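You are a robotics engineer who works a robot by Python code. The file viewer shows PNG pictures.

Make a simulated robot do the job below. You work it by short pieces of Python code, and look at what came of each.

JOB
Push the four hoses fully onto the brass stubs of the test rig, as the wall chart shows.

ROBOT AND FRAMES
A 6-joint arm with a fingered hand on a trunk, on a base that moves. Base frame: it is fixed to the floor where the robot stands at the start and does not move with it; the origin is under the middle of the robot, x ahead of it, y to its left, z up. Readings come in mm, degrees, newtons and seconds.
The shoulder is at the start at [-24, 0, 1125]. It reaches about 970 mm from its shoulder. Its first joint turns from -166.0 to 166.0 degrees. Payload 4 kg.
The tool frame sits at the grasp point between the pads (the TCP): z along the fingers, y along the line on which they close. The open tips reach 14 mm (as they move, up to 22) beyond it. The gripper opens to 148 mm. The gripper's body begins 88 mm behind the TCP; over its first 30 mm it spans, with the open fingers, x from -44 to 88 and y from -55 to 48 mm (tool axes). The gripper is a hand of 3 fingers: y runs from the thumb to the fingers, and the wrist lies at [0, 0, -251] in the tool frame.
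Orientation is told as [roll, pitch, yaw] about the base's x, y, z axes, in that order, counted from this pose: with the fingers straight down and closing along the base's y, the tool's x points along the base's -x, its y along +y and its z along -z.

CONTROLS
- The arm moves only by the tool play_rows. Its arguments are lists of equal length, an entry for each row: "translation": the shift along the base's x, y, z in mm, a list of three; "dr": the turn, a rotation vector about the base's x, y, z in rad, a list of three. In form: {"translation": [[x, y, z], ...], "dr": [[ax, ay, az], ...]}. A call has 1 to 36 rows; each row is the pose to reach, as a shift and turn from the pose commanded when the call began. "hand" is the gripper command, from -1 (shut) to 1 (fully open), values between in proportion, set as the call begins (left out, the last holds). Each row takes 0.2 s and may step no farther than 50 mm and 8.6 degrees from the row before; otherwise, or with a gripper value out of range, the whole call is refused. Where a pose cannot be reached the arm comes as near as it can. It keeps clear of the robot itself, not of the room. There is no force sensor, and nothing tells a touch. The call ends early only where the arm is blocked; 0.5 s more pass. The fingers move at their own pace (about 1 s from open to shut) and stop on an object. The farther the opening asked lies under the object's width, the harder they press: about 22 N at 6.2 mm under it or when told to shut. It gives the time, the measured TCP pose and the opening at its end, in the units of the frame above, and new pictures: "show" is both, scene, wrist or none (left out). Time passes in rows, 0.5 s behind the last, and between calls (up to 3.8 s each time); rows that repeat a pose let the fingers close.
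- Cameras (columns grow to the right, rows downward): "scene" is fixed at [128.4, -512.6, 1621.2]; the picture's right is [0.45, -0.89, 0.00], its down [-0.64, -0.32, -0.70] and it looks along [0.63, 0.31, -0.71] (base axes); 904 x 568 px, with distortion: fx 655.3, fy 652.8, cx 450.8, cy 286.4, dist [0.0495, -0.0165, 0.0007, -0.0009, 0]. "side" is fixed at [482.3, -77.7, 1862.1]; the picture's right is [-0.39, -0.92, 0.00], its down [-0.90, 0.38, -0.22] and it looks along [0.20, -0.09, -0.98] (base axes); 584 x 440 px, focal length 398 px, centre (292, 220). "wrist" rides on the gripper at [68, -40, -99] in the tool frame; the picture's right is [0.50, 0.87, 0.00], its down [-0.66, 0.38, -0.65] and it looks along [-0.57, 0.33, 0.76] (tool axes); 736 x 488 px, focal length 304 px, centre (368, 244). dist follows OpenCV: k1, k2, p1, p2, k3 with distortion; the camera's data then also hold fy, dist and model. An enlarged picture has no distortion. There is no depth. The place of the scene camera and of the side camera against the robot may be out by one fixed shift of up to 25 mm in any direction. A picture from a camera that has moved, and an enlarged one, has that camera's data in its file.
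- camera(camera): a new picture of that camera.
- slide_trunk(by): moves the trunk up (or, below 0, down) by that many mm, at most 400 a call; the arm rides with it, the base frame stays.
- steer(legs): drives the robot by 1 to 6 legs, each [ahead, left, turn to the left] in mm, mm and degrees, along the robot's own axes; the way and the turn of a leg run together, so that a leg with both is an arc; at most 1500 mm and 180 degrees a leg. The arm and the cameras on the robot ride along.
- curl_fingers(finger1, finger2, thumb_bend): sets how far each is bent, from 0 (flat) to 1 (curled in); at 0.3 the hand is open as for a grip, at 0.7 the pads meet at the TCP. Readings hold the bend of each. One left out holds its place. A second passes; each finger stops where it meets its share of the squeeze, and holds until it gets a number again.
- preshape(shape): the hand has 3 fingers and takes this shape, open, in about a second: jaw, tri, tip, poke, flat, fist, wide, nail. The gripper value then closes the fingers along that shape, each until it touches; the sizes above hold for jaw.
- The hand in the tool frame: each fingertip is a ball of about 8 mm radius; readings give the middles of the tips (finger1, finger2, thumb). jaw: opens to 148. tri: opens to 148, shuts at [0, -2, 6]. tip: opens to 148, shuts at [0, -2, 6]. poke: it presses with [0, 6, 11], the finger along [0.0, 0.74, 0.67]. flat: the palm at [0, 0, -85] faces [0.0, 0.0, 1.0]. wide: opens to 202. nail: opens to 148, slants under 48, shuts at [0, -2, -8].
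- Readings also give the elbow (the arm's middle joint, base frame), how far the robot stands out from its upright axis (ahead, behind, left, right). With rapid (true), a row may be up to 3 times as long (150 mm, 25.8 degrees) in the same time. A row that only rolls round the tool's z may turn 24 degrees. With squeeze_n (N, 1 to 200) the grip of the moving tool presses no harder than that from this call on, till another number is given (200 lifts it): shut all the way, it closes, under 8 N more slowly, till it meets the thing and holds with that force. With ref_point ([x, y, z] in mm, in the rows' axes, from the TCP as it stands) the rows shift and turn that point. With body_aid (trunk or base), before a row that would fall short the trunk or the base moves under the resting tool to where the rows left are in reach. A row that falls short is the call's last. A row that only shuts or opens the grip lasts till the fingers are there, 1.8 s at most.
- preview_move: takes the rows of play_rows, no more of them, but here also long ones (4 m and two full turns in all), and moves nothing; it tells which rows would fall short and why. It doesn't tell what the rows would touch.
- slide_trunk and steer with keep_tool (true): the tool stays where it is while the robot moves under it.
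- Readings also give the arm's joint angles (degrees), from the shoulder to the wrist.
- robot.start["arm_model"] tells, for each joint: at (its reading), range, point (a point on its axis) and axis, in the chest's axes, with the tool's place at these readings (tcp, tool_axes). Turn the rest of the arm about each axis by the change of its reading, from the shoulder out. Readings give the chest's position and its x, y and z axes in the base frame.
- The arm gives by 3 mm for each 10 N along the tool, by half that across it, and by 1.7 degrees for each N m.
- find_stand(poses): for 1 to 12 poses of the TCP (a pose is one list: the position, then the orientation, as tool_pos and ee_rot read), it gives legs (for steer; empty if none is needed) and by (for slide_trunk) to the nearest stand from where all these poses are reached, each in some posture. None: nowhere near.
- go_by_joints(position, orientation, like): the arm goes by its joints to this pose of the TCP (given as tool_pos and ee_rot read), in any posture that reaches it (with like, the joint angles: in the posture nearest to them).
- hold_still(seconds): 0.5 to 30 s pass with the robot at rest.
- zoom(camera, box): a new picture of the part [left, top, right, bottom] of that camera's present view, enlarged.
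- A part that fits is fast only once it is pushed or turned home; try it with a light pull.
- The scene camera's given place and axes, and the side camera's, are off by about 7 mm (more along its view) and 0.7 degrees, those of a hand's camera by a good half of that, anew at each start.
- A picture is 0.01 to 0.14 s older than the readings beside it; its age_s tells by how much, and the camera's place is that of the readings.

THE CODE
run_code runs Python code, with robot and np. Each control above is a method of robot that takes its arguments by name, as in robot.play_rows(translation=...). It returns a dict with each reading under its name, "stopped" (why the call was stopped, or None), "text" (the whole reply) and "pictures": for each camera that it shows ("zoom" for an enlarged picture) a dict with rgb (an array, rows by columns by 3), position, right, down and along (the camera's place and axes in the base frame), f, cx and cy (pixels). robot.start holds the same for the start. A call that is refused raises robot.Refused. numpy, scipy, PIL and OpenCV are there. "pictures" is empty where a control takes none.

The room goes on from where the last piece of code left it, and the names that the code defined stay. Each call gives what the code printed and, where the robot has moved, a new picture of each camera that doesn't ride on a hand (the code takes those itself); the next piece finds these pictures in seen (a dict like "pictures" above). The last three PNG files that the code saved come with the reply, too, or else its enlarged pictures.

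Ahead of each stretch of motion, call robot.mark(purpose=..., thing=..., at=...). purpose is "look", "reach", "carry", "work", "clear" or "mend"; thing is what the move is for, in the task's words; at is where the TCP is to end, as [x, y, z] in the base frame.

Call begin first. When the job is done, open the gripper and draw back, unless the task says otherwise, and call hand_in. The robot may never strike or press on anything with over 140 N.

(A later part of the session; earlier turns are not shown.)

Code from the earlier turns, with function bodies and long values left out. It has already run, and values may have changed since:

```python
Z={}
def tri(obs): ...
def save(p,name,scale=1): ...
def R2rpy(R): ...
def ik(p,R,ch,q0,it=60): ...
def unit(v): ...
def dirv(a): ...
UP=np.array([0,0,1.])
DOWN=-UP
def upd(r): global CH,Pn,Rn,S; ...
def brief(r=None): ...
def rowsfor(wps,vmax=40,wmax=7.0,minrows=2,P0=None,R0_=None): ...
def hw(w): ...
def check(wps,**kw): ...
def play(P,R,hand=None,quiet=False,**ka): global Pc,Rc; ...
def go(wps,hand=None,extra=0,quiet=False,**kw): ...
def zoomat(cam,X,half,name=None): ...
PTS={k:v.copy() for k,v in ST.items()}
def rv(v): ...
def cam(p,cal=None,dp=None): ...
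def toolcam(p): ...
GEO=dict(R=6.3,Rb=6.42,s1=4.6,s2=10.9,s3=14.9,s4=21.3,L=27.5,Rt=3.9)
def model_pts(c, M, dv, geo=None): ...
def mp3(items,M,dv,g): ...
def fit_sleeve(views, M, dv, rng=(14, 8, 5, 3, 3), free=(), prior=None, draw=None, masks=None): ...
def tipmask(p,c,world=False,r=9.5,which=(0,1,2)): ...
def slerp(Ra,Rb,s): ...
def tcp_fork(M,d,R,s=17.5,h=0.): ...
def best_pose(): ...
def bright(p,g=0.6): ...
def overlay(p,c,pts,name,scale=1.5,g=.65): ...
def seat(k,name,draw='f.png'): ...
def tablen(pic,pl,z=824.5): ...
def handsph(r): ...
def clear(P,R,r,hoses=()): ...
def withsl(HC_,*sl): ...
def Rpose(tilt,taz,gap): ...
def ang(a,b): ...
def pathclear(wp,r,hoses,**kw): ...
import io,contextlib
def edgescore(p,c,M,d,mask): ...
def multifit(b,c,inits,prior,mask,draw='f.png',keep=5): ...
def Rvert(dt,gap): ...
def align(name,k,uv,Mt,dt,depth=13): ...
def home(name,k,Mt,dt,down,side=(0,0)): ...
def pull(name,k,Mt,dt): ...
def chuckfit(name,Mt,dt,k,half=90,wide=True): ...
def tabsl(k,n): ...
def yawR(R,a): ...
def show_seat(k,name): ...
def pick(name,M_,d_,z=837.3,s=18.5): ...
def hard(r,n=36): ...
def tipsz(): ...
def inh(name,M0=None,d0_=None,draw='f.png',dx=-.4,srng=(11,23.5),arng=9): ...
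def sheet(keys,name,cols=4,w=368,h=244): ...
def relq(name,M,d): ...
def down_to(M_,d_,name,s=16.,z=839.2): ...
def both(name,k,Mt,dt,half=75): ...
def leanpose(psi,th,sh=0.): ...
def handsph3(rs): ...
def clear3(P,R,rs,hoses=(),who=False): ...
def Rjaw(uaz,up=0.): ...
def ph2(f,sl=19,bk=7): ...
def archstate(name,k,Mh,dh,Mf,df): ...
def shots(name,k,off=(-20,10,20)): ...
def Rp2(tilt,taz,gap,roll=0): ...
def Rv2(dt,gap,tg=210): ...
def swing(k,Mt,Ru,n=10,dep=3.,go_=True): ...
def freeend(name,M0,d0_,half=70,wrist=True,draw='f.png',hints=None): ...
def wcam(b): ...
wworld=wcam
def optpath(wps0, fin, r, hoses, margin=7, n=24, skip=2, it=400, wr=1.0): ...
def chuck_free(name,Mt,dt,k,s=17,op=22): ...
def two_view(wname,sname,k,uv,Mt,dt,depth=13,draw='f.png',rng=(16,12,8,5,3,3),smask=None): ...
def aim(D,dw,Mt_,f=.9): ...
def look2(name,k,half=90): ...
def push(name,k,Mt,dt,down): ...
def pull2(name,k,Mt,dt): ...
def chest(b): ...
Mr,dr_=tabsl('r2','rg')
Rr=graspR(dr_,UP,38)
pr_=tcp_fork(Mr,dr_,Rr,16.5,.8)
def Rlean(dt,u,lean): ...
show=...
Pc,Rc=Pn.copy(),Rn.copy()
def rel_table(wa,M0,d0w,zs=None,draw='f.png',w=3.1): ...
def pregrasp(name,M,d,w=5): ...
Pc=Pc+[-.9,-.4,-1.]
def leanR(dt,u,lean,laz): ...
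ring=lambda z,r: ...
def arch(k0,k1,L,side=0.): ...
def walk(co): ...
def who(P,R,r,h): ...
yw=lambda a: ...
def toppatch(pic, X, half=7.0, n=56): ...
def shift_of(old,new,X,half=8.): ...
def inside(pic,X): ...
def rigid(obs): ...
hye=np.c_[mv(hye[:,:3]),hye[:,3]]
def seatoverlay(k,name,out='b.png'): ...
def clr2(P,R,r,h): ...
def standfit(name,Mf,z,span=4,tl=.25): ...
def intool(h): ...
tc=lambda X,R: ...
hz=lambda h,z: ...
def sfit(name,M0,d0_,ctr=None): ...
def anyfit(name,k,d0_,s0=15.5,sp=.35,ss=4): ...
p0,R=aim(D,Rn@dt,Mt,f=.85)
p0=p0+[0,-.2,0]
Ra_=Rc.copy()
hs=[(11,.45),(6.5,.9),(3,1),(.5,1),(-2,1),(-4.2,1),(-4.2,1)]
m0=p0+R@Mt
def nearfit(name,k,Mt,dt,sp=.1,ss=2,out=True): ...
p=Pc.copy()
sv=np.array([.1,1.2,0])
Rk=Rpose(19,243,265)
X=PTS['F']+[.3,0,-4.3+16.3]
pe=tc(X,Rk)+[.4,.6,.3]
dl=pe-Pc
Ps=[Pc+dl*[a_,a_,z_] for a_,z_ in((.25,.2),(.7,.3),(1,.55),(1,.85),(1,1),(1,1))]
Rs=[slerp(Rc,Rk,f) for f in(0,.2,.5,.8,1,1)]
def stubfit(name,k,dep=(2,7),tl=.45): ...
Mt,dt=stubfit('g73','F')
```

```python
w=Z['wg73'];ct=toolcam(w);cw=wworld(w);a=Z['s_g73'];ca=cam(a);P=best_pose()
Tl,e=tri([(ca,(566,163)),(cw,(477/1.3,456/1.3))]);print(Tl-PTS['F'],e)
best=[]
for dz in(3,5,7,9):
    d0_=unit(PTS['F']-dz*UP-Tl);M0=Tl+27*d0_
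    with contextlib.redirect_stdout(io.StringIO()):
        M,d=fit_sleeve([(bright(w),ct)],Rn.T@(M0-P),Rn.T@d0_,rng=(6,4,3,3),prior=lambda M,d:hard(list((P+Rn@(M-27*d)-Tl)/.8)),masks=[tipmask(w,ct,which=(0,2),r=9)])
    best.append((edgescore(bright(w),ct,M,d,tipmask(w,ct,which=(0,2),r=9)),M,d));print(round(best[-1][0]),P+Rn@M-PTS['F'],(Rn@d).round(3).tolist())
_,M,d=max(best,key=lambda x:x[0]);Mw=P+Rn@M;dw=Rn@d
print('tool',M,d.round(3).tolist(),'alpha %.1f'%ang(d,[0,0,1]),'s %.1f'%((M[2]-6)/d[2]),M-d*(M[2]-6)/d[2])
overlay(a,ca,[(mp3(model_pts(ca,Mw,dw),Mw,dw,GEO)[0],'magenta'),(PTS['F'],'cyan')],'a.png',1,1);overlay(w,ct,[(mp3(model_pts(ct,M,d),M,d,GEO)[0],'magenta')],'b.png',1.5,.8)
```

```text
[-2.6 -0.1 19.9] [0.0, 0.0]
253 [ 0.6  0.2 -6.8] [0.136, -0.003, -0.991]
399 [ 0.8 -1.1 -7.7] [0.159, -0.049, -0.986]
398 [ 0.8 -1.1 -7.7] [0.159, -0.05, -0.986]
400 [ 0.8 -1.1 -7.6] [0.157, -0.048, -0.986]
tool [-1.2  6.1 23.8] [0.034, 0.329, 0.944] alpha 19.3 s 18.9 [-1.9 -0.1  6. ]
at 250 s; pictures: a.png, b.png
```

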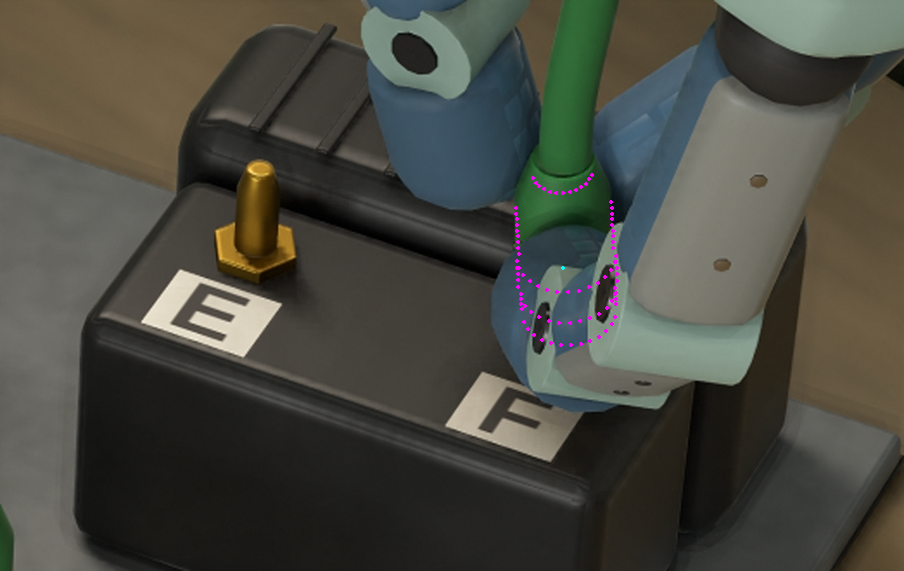

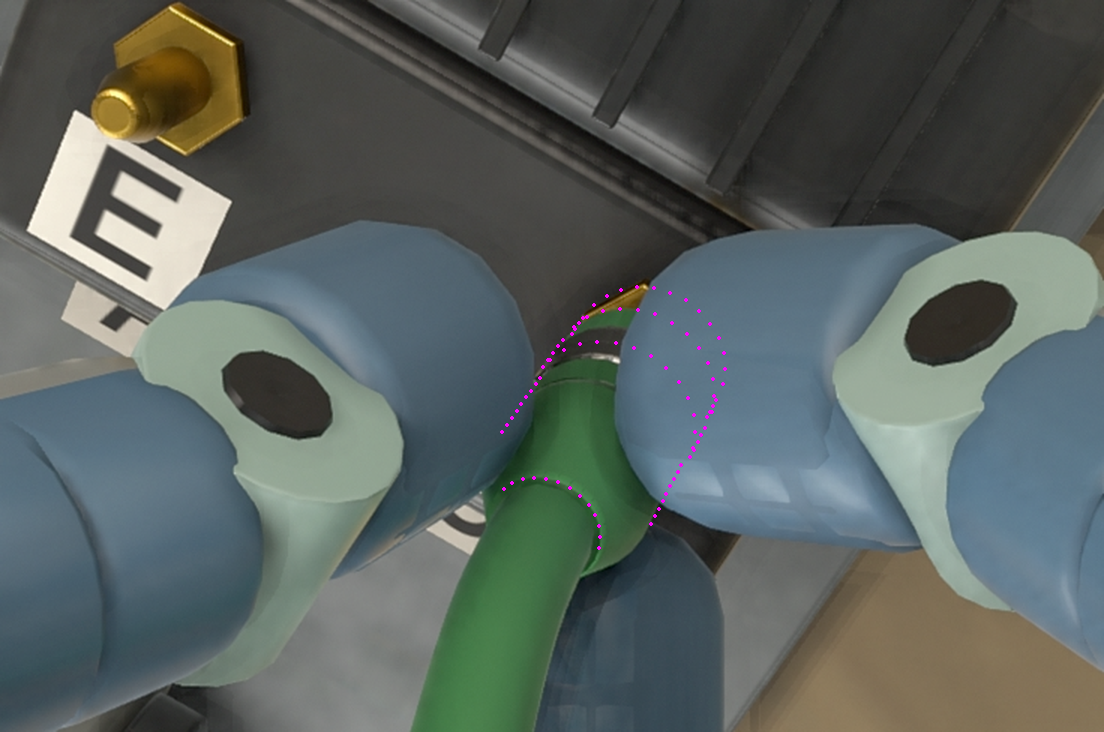

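```python
p=Pc+[.5,.4,-.5]
play([p]*2,[Rc]*2,hand=-1,squeeze_n=14)
Mt,dt=chuckfit('g74',np.array([0,5,21.5]),unit([-.08,.3,.95]),'F')
seatoverlay('F','s_g74z')
```

```text
t 250.8 stop None pos [923.3, -227.6, 898.5] rot [-17.3, 7.2, 175.0] w 13.1 bend [0.7, 0.68, 0.66] 
 tips [[9.1, 4.6, 3.2], [-11.1, 5.4, 5.7], [-0.3, -11.8, 4.3]] q [1.5, 56.8, 0.0, 51.6, 21.2, 63.5, 63.8] base [271.6, -72.0, -19.1]
 meas-cmd [-1.3 -0.8 -0.2] [-0.2  0.2 -0. ] fk-cmd [-0.6 -1.5 -0.5]
scores [361, 309, 305, 301, 294]
fit inliers 28/34 {}
M [ 2.3  6.4 23. ] d [0.16, 0.332, 0.93] world dir [0.278, -0.065, -0.959] s 20.0 mouth-stub [ 4.7 -1.6 -6.3]
at 251 s; pictures: scene, side, f.png, a.png, b.png
```

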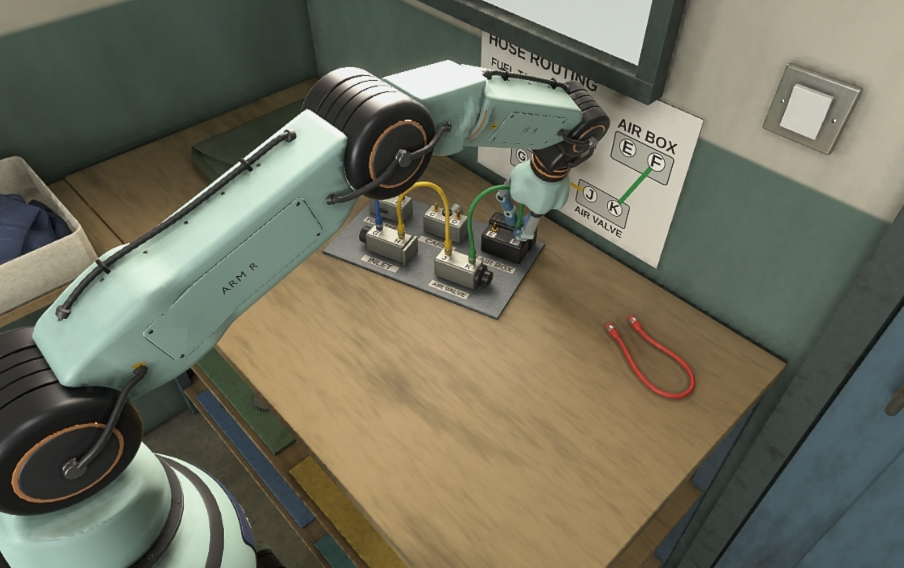

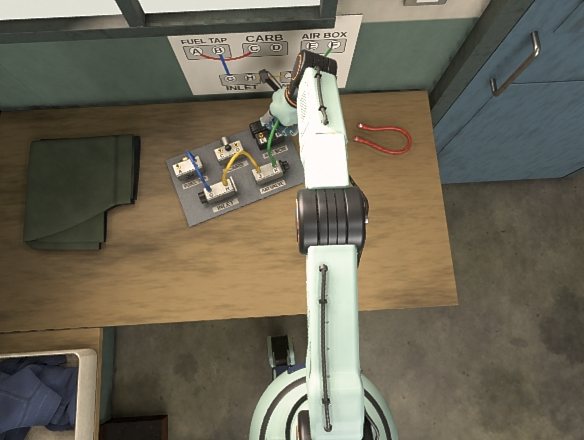

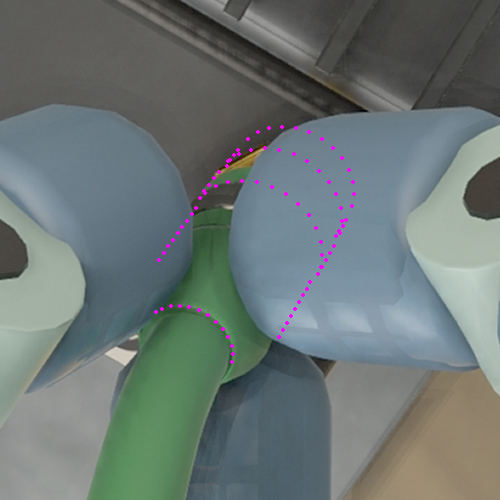

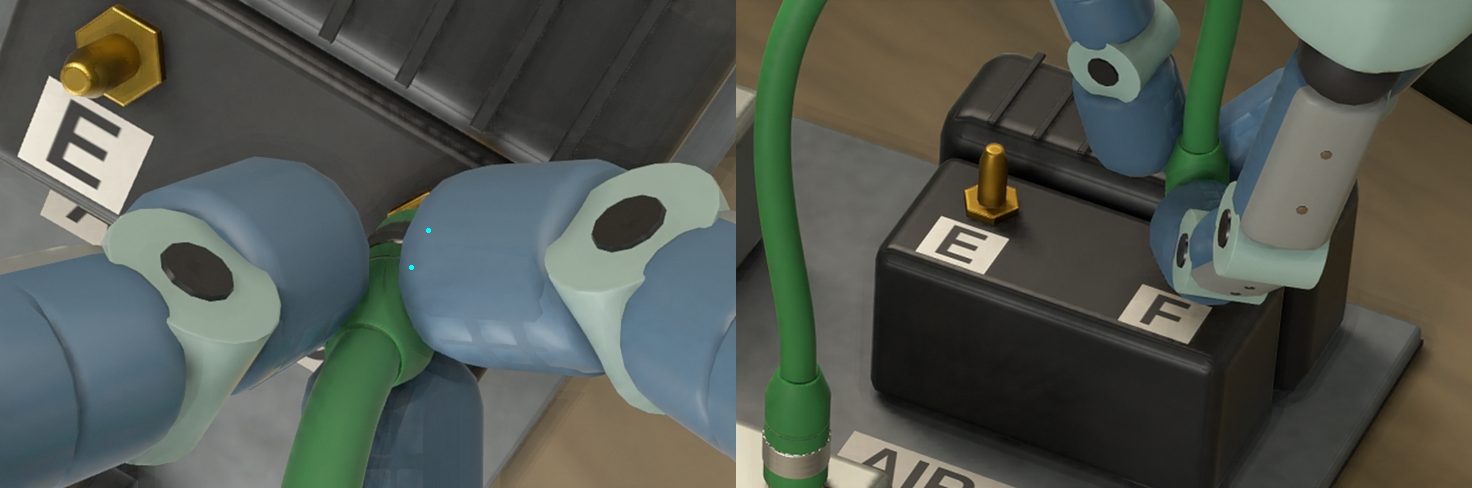

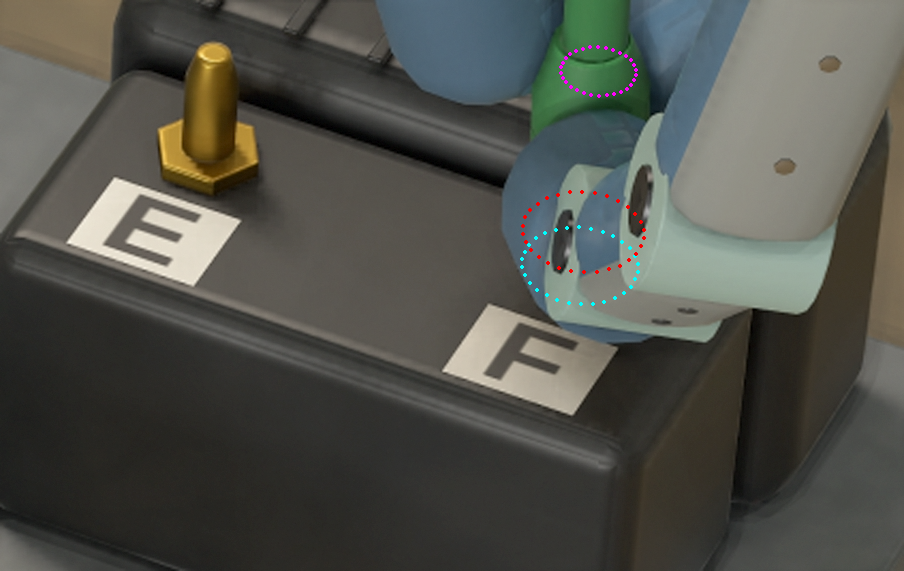

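```python
p=Pc.copy()
robot.mark(purpose='work',thing='green hose, push home on stub F',at=(p-13*UP).tolist())
play([p,p-UP*1.5,p-UP*4,p-UP*6.5,p-UP*8.5],[Rc]*5,hand=-1,squeeze_n=200)
seatoverlay('F','s_g75z');look2('g75','F')
```

```text
t 252.2 stop None pos [924.4, -227.9, 895.0] rot [-17.3, 7.5, 175.0] w 13.1 bend [0.7, 0.69, 0.67] 
 tips [[7.4, 3.6, 3.5], [-10.3, 5.9, 3.5], [-0.3, -11.8, 4.3]] q [1.5, 57.0, 0.0, 51.8, 21.3, 63.0, 63.6] base [271.7, -72.0, -19.1]
 meas-cmd [-0.2 -1.1  4.8] [-0.3 -0.1 -0. ] fk-cmd [-1.2 -0.6  5.8]
at 252 s; pictures: scene, side, b.png, a.png
```

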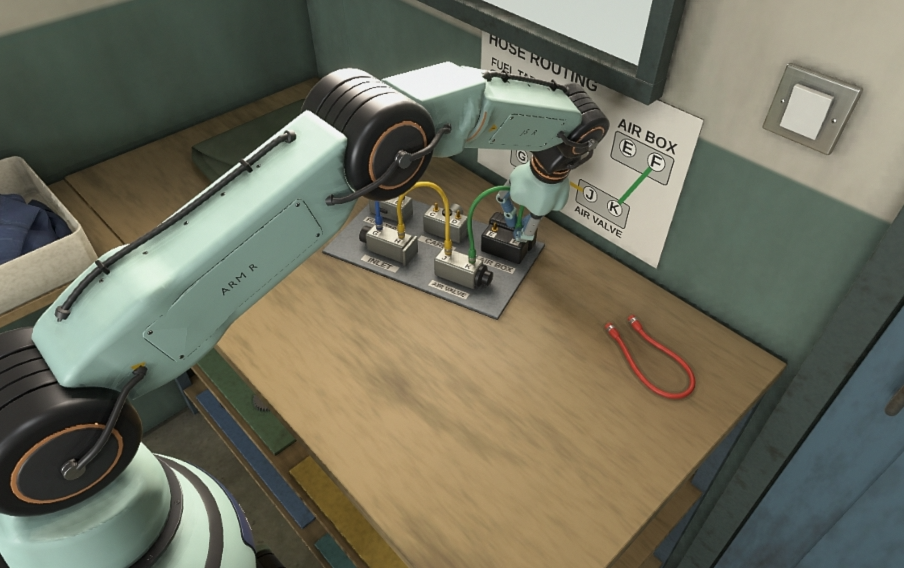

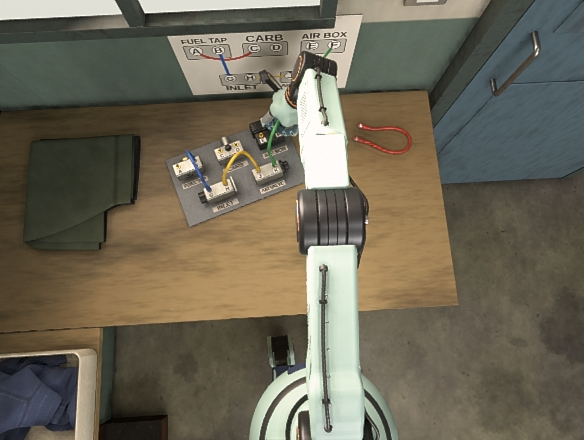

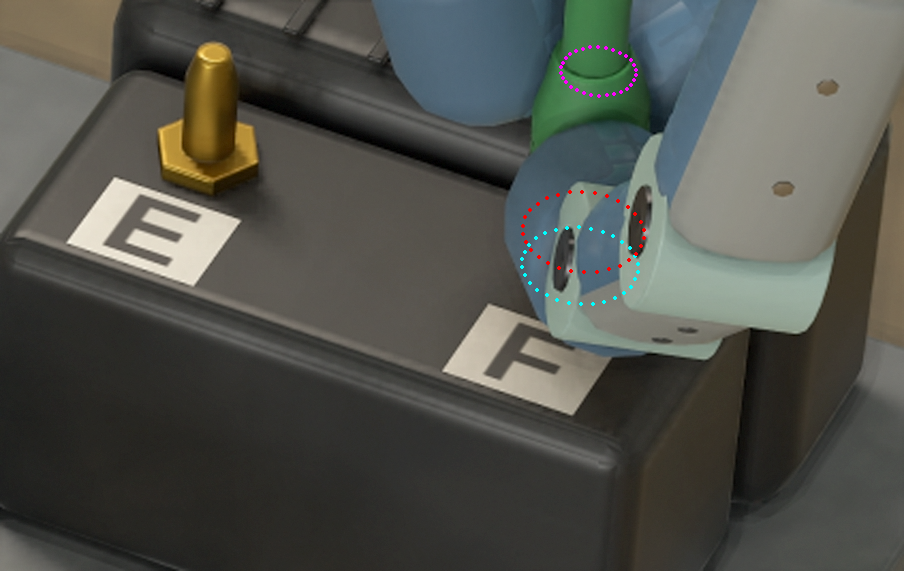

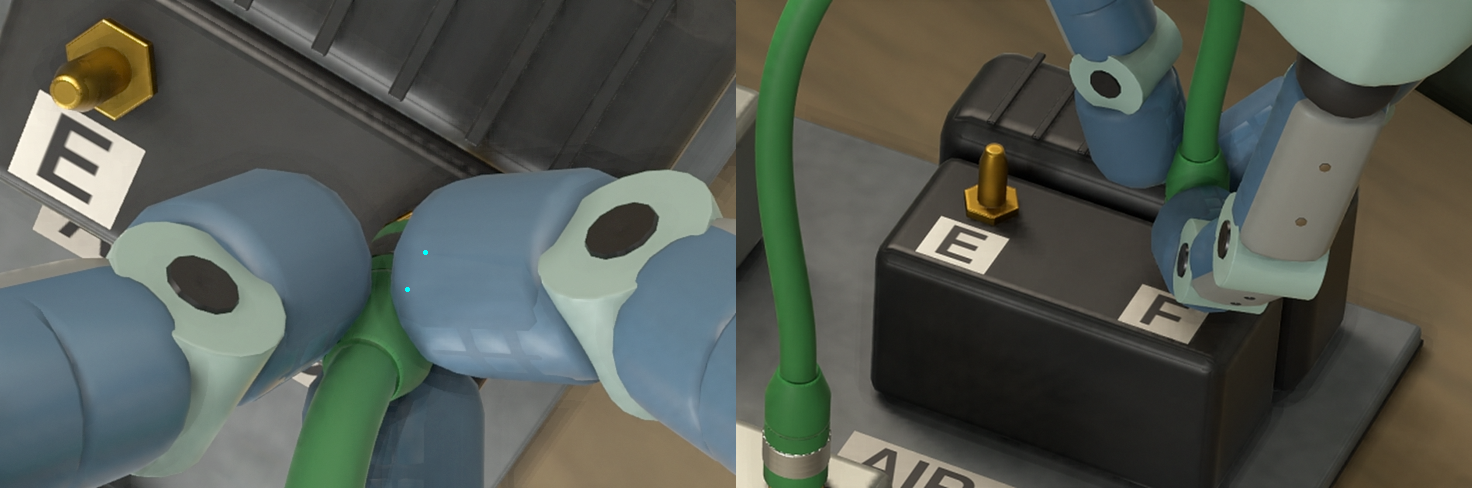

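```python
p=Pc.copy()
play([p-UP*2.2,p-UP*4.4,p-UP*6.3,p-UP*6.3],[Rc]*4)
seatoverlay('F','s_g76z');look2('g76','F')
```

```text
t 253.0 stop None pos [924.2, -228.4, 890.2] rot [-17.3, 7.6, 174.9] w 13.4 bend [0.7, 0.69, 0.66] 
 tips [[8.6, 2.9, 3.2], [-10.3, 5.9, 3.5], [-0.3, -11.8, 4.3]] q [1.6, 57.3, 0.0, 51.8, 21.4, 62.5, 63.4] base [271.7, -72.0, -19.1]
 meas-cmd [-0.4 -1.6  6.3] [-0.3 -0.2 -0.1] fk-cmd [-0.7 -2.3  8.6]
at 253 s; pictures: scene, side, b.png, a.png
```

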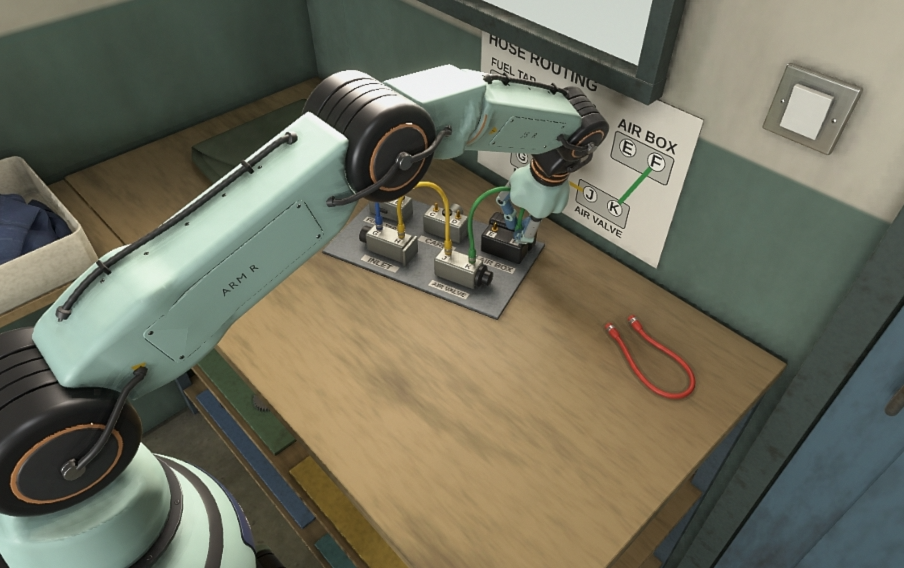

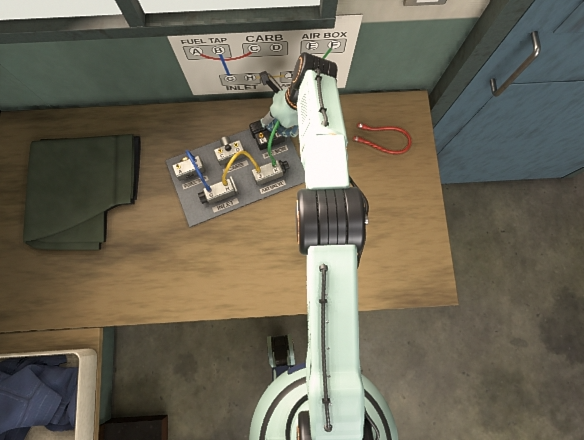

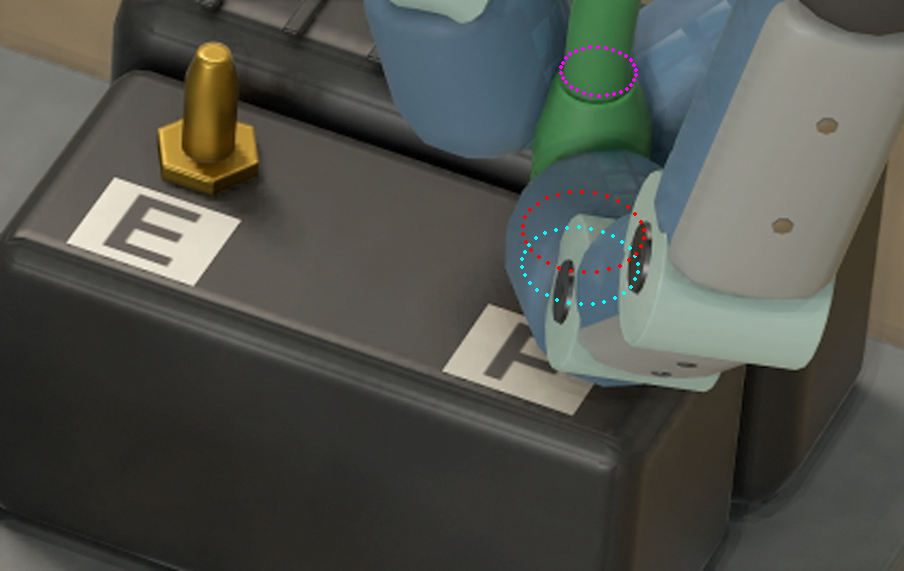

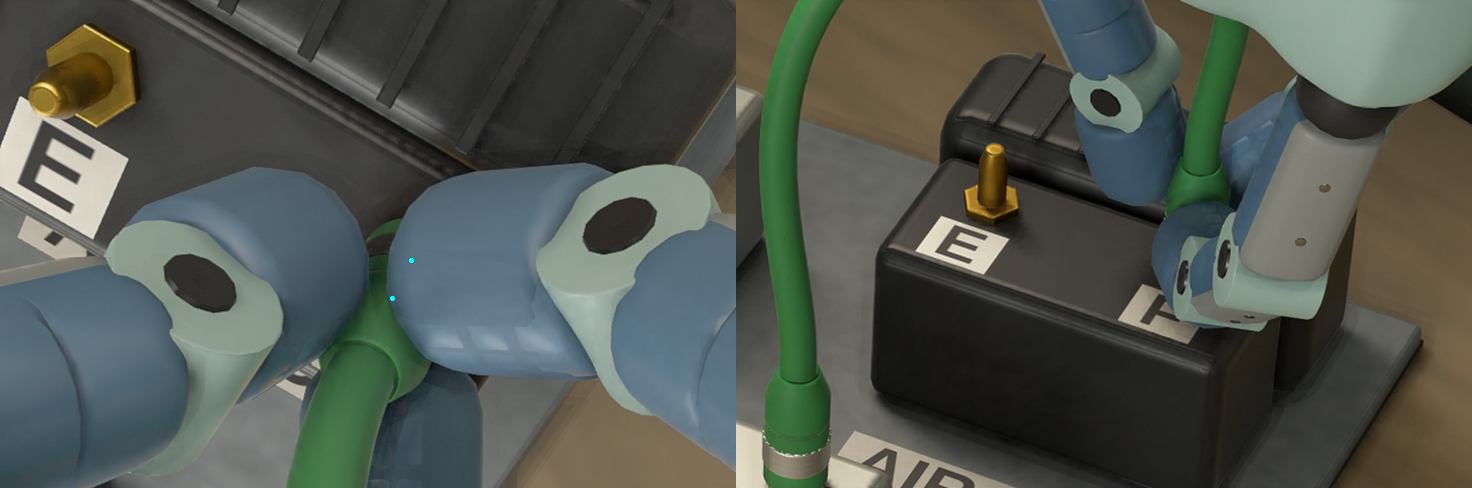

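```python
p=Pc.copy();h=(best_pose()-Pc)[2]+3.6
robot.mark(purpose='work',thing='green hose, light pull on stub F',at=(p+h*UP).tolist())
play([p+UP*h*f for f in(.35,.7,1,1)],[Rc]*4)
seatoverlay('F','s_g77z')
a=zoomat('scene',PTS['F']+[-40,20,45],90,'s_g77f');save(a,'a.png')
b=zoomat('side',PTS['F']+[-40,20,45],70,'d_g77f');save(b,'c.png',2)
Z['wg77full']=robot.camera(camera='wrist')['pictures']['wrist']
```

```text
t 253.9 stop None pos [923.9, -226.4, 892.5] rot [-17.2, 7.2, 175.1] w 13.0 bend [0.7, 0.69, 0.67] 
 tips [[8.2, 4.0, 4.3], [-10.3, 5.9, 3.5], [-0.3, -11.8, 4.3]] q [1.5, 57.1, 0.0, 51.7, 21.2, 63.1, 63.7] base [271.7, -72.0, -19.1]
 meas-cmd [-0.7  0.4 -2.5] [-0.3  0.2  0.1] fk-cmd [-0.1 -0.6 -1.1]
at 254 s; pictures: scene, side, b.png, a.png, c.png
```

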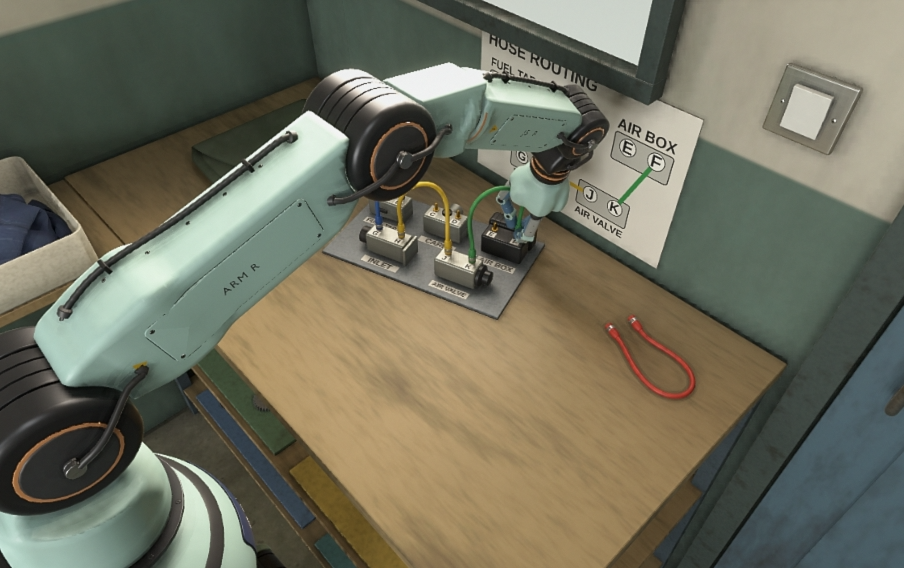

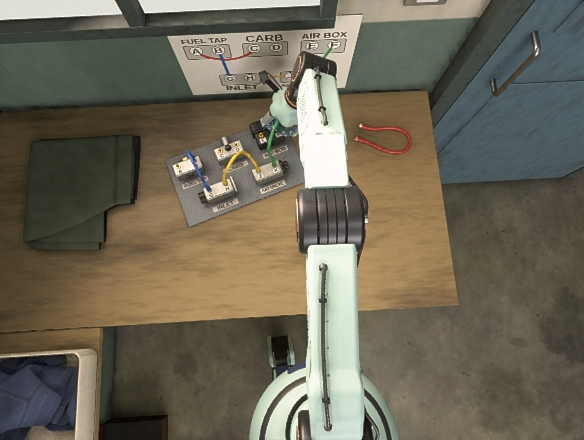

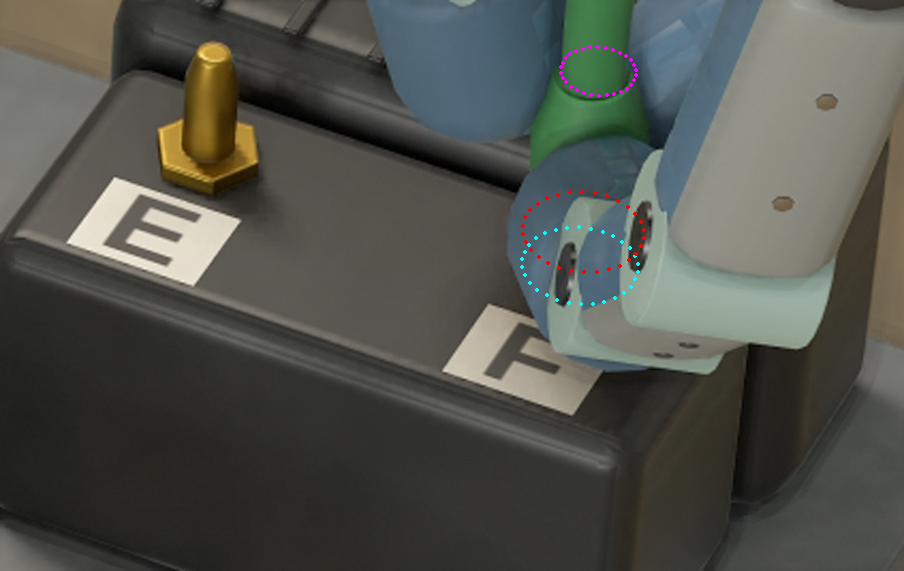

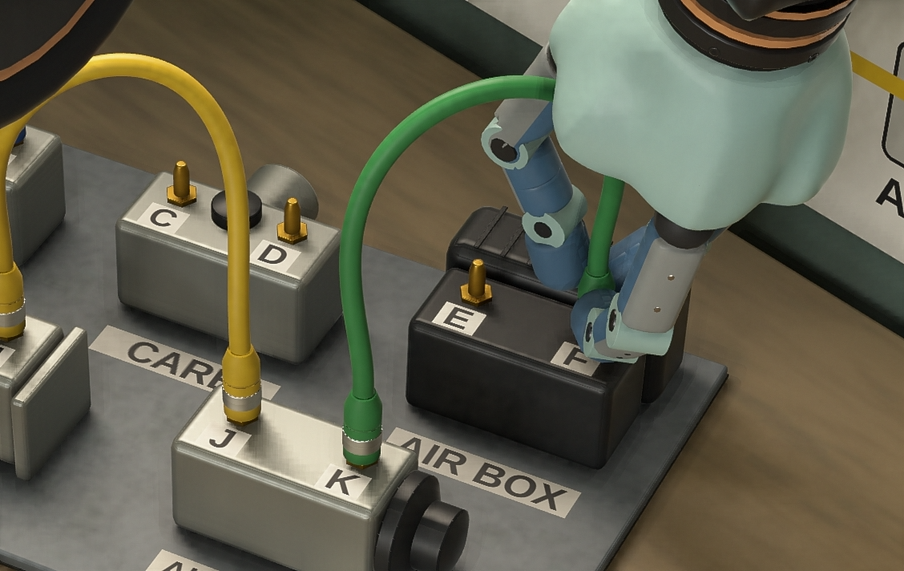

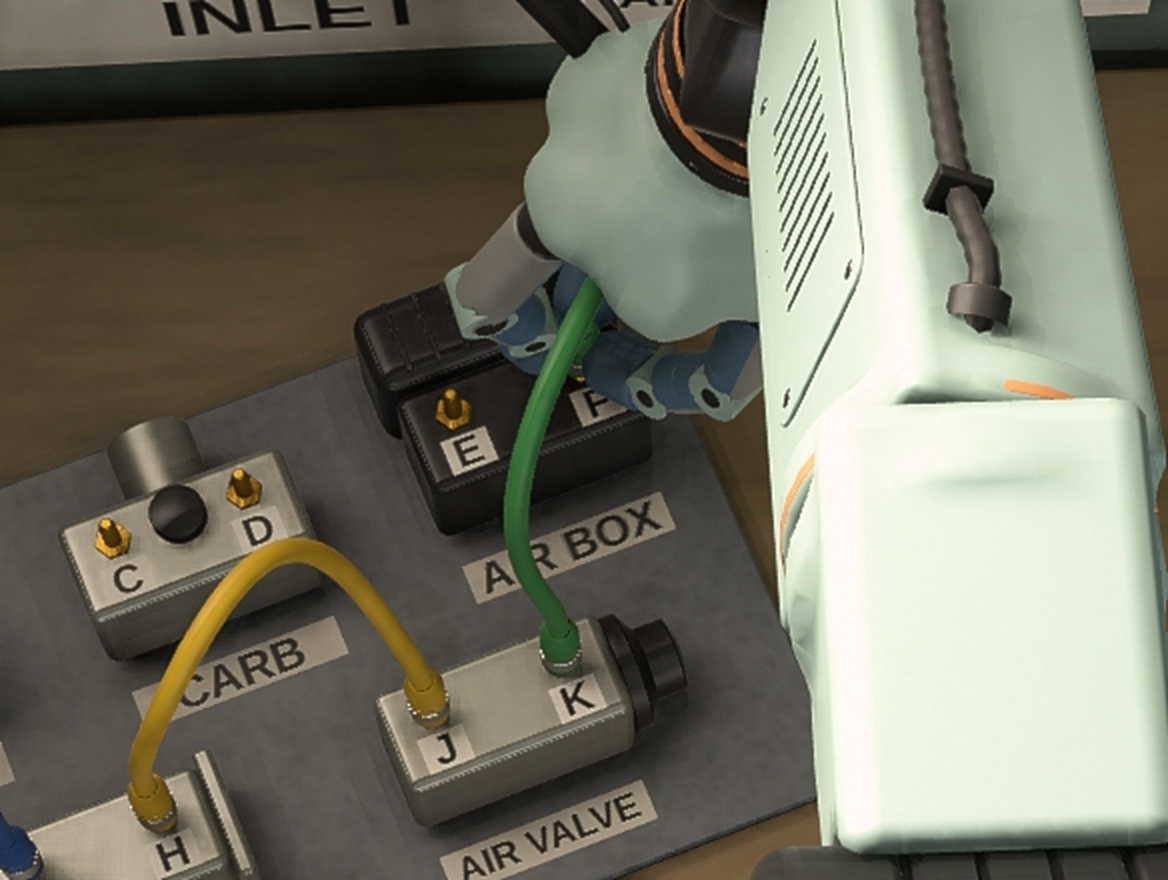

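```python
print(Mr,dr_,pr_,R2rpy(Rr))
hgr=withsl(arch('K','F',251),(PTS['K']-12.6*UP,DOWN),(PTS['F']-12.6*UP,DOWN))
bs=np.array([222.,-175,-19.1]);db=np.r_[bs[:2]-np.array(S['robot x, y, heading'][:2]),0]
pend=pr_-db+[0,0,55];print(pend)
w0=[(Pc+dirv(325)*20+16*UP,Rc),(np.array([950.,-268,922]),Rpose(24,238,258)),(np.array([930.,-320,915]),slerp(Rc,Rr,.65))]
Pc0=Pc.copy()
for nm,wq in(('hand',w0+[(pend,Rr)]),('opt',optpath(w0,[(pend,Rr)],21,[hgr,hye],margin=6,n=36,skip=3))):
    print([(p_.round(0).tolist(),R2rpy(R_).round(0).tolist()) for p_,R_ in wq]);check(wq,vmax=26,wmax=7);pathclear(wq,21,[hgr,hye],vmax=26,wmax=7);globals()['w_'+nm]=wq
ch=chest(bs);show('pick',pr_,Rr);print(S['text'][-700:])
```

```text
[ 871.3 -446.2  826.4] [0.7 0.8 0. ] [ 860.4 -458.7  838. ] [-52.    0.  138.8]
[ 910.1 -355.7  893. ]
cost 32.849848108990535 21.21658500893858
[([941.0, -238.0, 911.0], [-18.0, 7.0, 175.0]), ([950.0, -268.0, 922.0], [-22.0, 9.0, 168.0]), ([930.0, -320.0, 915.0], [-41.0, 5.0, 151.0]), ([910.0, -356.0, 893.0], [-52.0, 0.0, 139.0])]
rows 10 min [ 1.5 58.2 34.8 20.5 65.4 64.4  0. ] max [20.8 68.2 48.2 58.8 74.  68.7  0.2] end [20.8 68.2 44.1 58.8 72.4 66.1  0.2] maxstep [3.  2.8 7.  5.9 4.2 2.1 0.2]
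[[  5  15   8  11  17  21  24  30  35  38]
 [  0   7  19  31  42  56  72  88  98 103]
 [ 87 101 129 147 160 171 182 190 196 199]]
[([938.0, -241.0, 911.0], [-17.0, 7.0, 175.0]), ([950.0, -268.0, 922.0], [-23.0, 9.0, 168.0]), ([930.0, -320.0, 915.0], [-41.0, 5.0, 151.0]), ([910.0, -356.0, 893.0], [-52.0, 0.0, 139.0])]
rows 10 min [ 1.7 57.9 34.5 20.4 65.2 64.2  0. ] max [20.8 68.2 48.7 58.8 74.  68.6  0.2] end [20.8 68.2 44.1 58.8 72.4 66.1  0.2] maxstep [3.  3.4 7.6 6.3 4.2 2.7 0.2]
[[  7  17   8  12  18  21  24  30  35  38]
 [  1   5  20  31  43  56  72  88  98 103]
 [ 86 101 130 148 160 172 182 190 196 199]]
  pick [[20, 74, 41, 60, 71, 64]]
time: 253.9
tool_pos: [923.9, -226.4, 892.5]
ee_rot: [-17.2, 7.2, 175.1]
gripper_width: 13.0
shape: jaw
bend: [0.7, 0.69, 0.67]
fingertips: [[8.2, 4.0, 4.3], [-10.3, 5.9, 3.5], [-0.3, -11.8, 4.3]]
joint angles: [1.5, 57.1, 0.0, 51.7, 21.2, 63.1, 63.7]
elbow: [584.6, -184.1, 1250.8]
joints allow a turn about the tool's z of: [100.0, -230.0]
trunk travel left (down, up): [-275.0, 42.0]
robot x, y, heading: [271.7, -72.0, -19.1]
stands out: [743.0, 278.0, 359.0, 260.0]
chest position: [222.1, -49.9, 1129.5]
chest axes: [[0.9366, -0.3244, -0.1327], [0.3273, 0.9449, 0.0002], [0.1253, -0.0437, 0.9912]]
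at 254 s; pictures: none, as the robot has not moved
```

```python
p=Pc-1.8*UP
first=[p,p+dirv(332)*4+2.5*UP,p+dirv(332)*11+8*UP]
Pc_s=Pc.copy();wq=[(np.array([943.,-240,911]),Rc)]+w_hand[1:]
P_,R_=rowsfor(wq,P0=first[-1],R0_=Rc,vmax=26,wmax=7)
P_=np.vstack([first,P_]);R_=np.concatenate([[Rc]*3,R_])
print([np.round(clr2(p_,r_,21,hgr)[:2]).tolist() for p_,r_ in zip(P_,R_)][:7],[round(clear(p_,r_,21)[0]) for p_,r_ in zip(P_,R_)])
robot.mark(purpose='clear',thing='green hose on stub F',at=pend.tolist())
play(P_,R_,hand=hw(26),squeeze_n=14)
seat('F','s_Fseat','a.png');seat('K','s_Kseat','b.png')
```

```text
[[-4.0, -1.0], [-1.0, 3.0], [-0.0, 9.0], [3.0, 17.0], [12.0, 33.0], [23.0, 58.0], [34.0, 75.0]] [4, 4, 5, 11, 10, 9, 14, 19, 21, 24, 30, 35, 38]
t 256.8 stop None pos [911.3, -355.2, 891.8] rot [-51.9, -0.2, 139.0] w 26.5 bend [0.63, 0.63, 0.63] 
 tips [[19.0, 11.0, 5.8], [-17.5, 9.6, 6.0], [-0.4, -20.8, 5.9]] q [20.6, 68.6, 0.0, 43.3, 58.4, 72.6, 66.8] base [271.7, -72.0, -19.1]
 meas-cmd [ 1.2  0.5 -1.2] [0.1 0.2 0.2] fk-cmd [ 0.9  1.1 -1.4]
fit inliers 21/23 {}
F mouth-tip [-9.  17.5 -0.7] [-0.448, 0.866, -0.221]
fit inliers 13/16 {}
K mouth-tip [ -0.6   1.2 -14.7] [-0.042, 0.081, -0.996]
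at 257 s; pictures: scene, side, a.png, b.png
```

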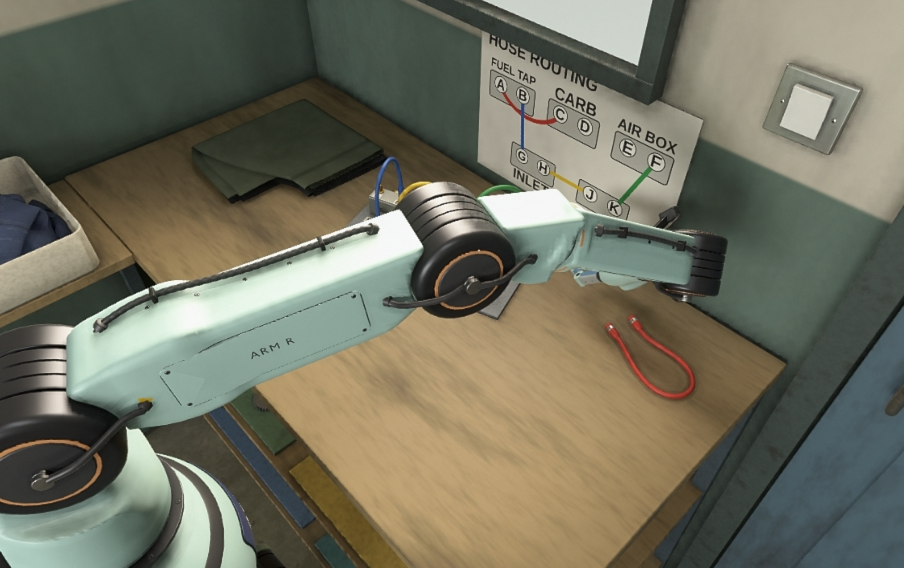

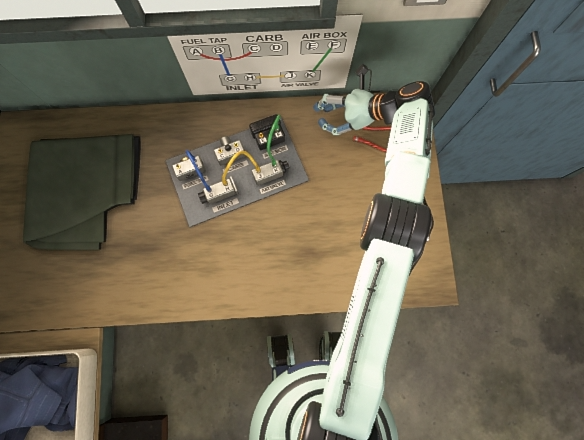

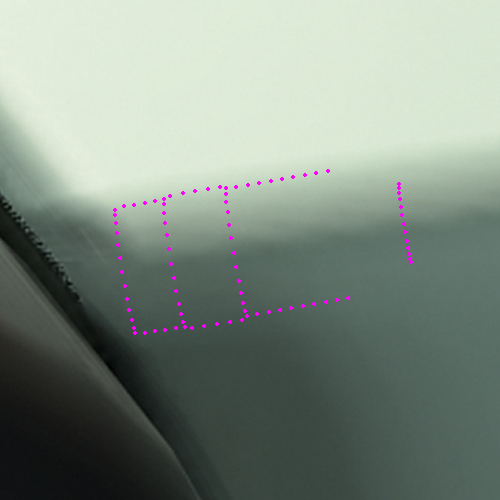

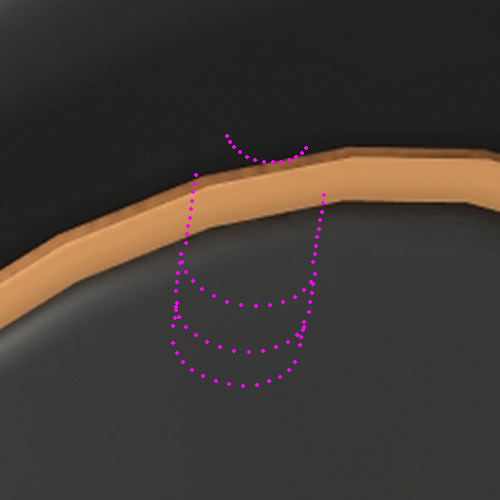

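```python
b=zoomat('side',np.array([880,-110,900.]),110,'d_g78');save(b,'a.png',2)
robot.mark(purpose='reach',thing='red hose',at=pr_.tolist())
r=upd(robot.steer(legs=[[-13,-113,0]]));Pc,Rc=Pn.copy(),Rn.copy();brief();print(r['text'][:200])
w=zoomat('wrist',Mr-12*dr_,70,'wr1');save(bright(w,.8),'b.png')
```

```text
t 258.6 stop None pos [862.9, -455.7, 892.6] rot [-52.1, 0.0, 138.9] w 26.5 bend [0.63, 0.63, 0.63] 
 tips [[19.0, 11.0, 5.8], [-17.5, 9.6, 6.0], [-0.4, -20.8, 5.9]] q [20.7, 68.7, 0.0, 43.3, 58.8, 72.7, 66.2] base [228.3, -167.6, -18.9]
time: 258.6
tool_pos: [862.9, -455.7, 892.6]
ee_rot: [-52.1, 0.0, 138.9]
gripper_width: 26.5
shape: jaw
bend: [0.63, 0.63, 0.63]
fingertips: [[19.0, 11.0, 5.8], [-17.5, 9.6, 6.0], [-0.4, -20.8, 5.9]]
at 259 s; pictures: scene, side, a.png, b.png
```

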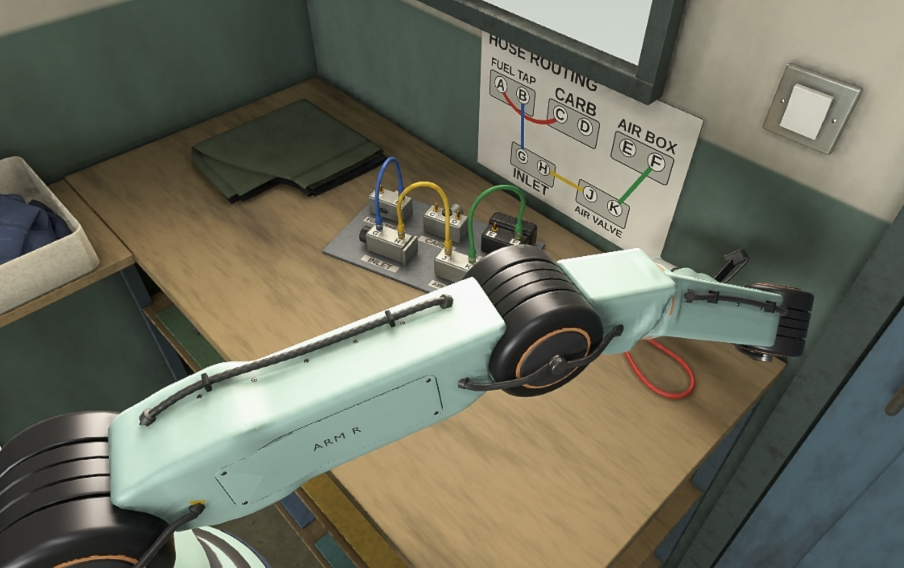

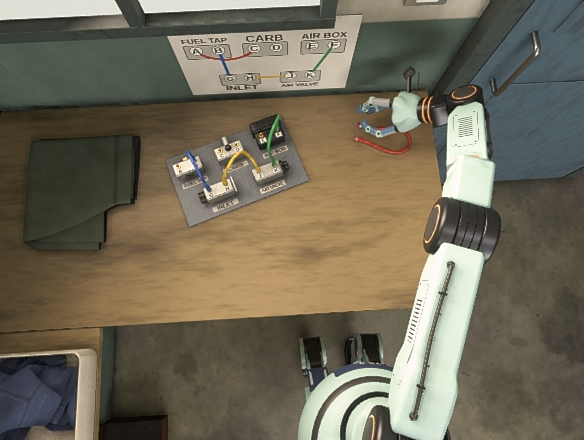

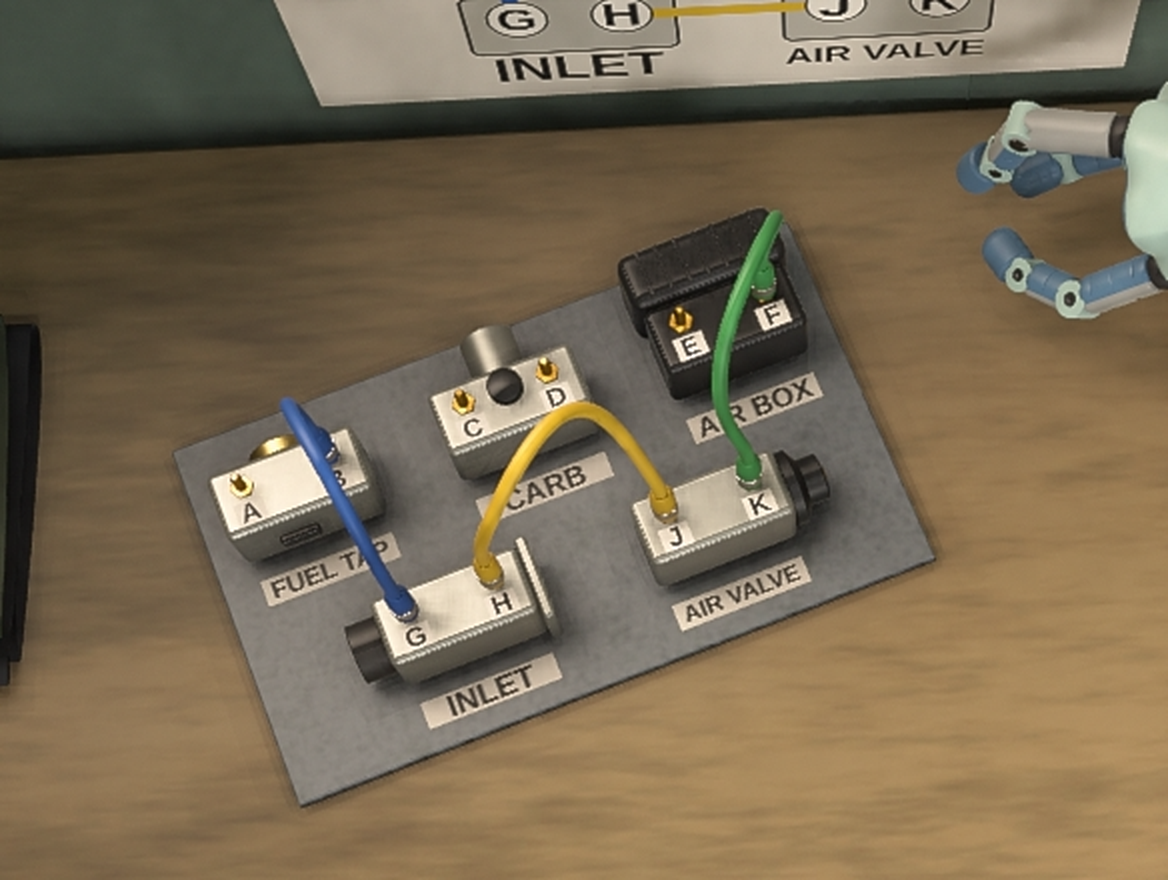

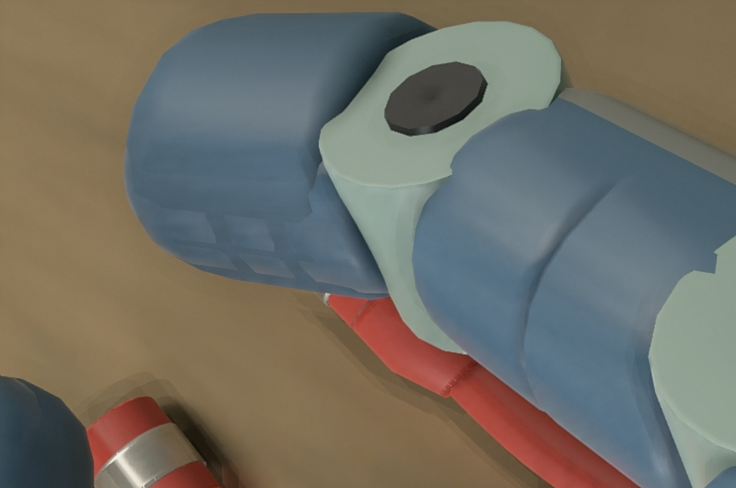

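```python
seat('F','s_Fseat','b.png')
pp=tcp_fork(Mr,dr_,Rr,16.5,.8)+12*UP;print(pp)
go([(pp,Rr)],hand=hw(18.7),vmax=16,extra=1,squeeze_n=14)
M_,d_=pregrasp('r2',Mr,dr_)
```

```text
fit inliers 79/94 {}
F mouth-tip [  0.2  -0.4 -11.5] [0.025, -0.015, -1.0]
[ 860.4 -458.7  850. ]
t 259.8 stop None pos [859.3, -457.1, 849.9] rot [-52.1, 0.0, 138.9] w 19.5 bend [0.66, 0.67, 0.64] 
 tips [[13.0, 7.7, 4.9], [-13.1, 7.0, 5.5], [0.1, -16.7, 5.1]] q [20.8, 73.4, 0.0, 40.6, 59.4, 71.7, 64.3] base [228.1, -168.0, -18.9]
 meas-cmd [-1.1  1.6 -0.1] [ 0.1 -0.1  0.1] fk-cmd [-1.3  1.2  0.5]
scores [569, 567, 566, 561, 547]
fit inliers 51/53 {}
tool [-0.   7.  26.2] [-0.022, -0.672, 0.74] lateral 0.4 world [ 870.  -444.9  828.6] vs [ 871.3 -446.2  826.4] az 50.1
at 260 s; pictures: scene, side, b.png, a.png, f.png
```

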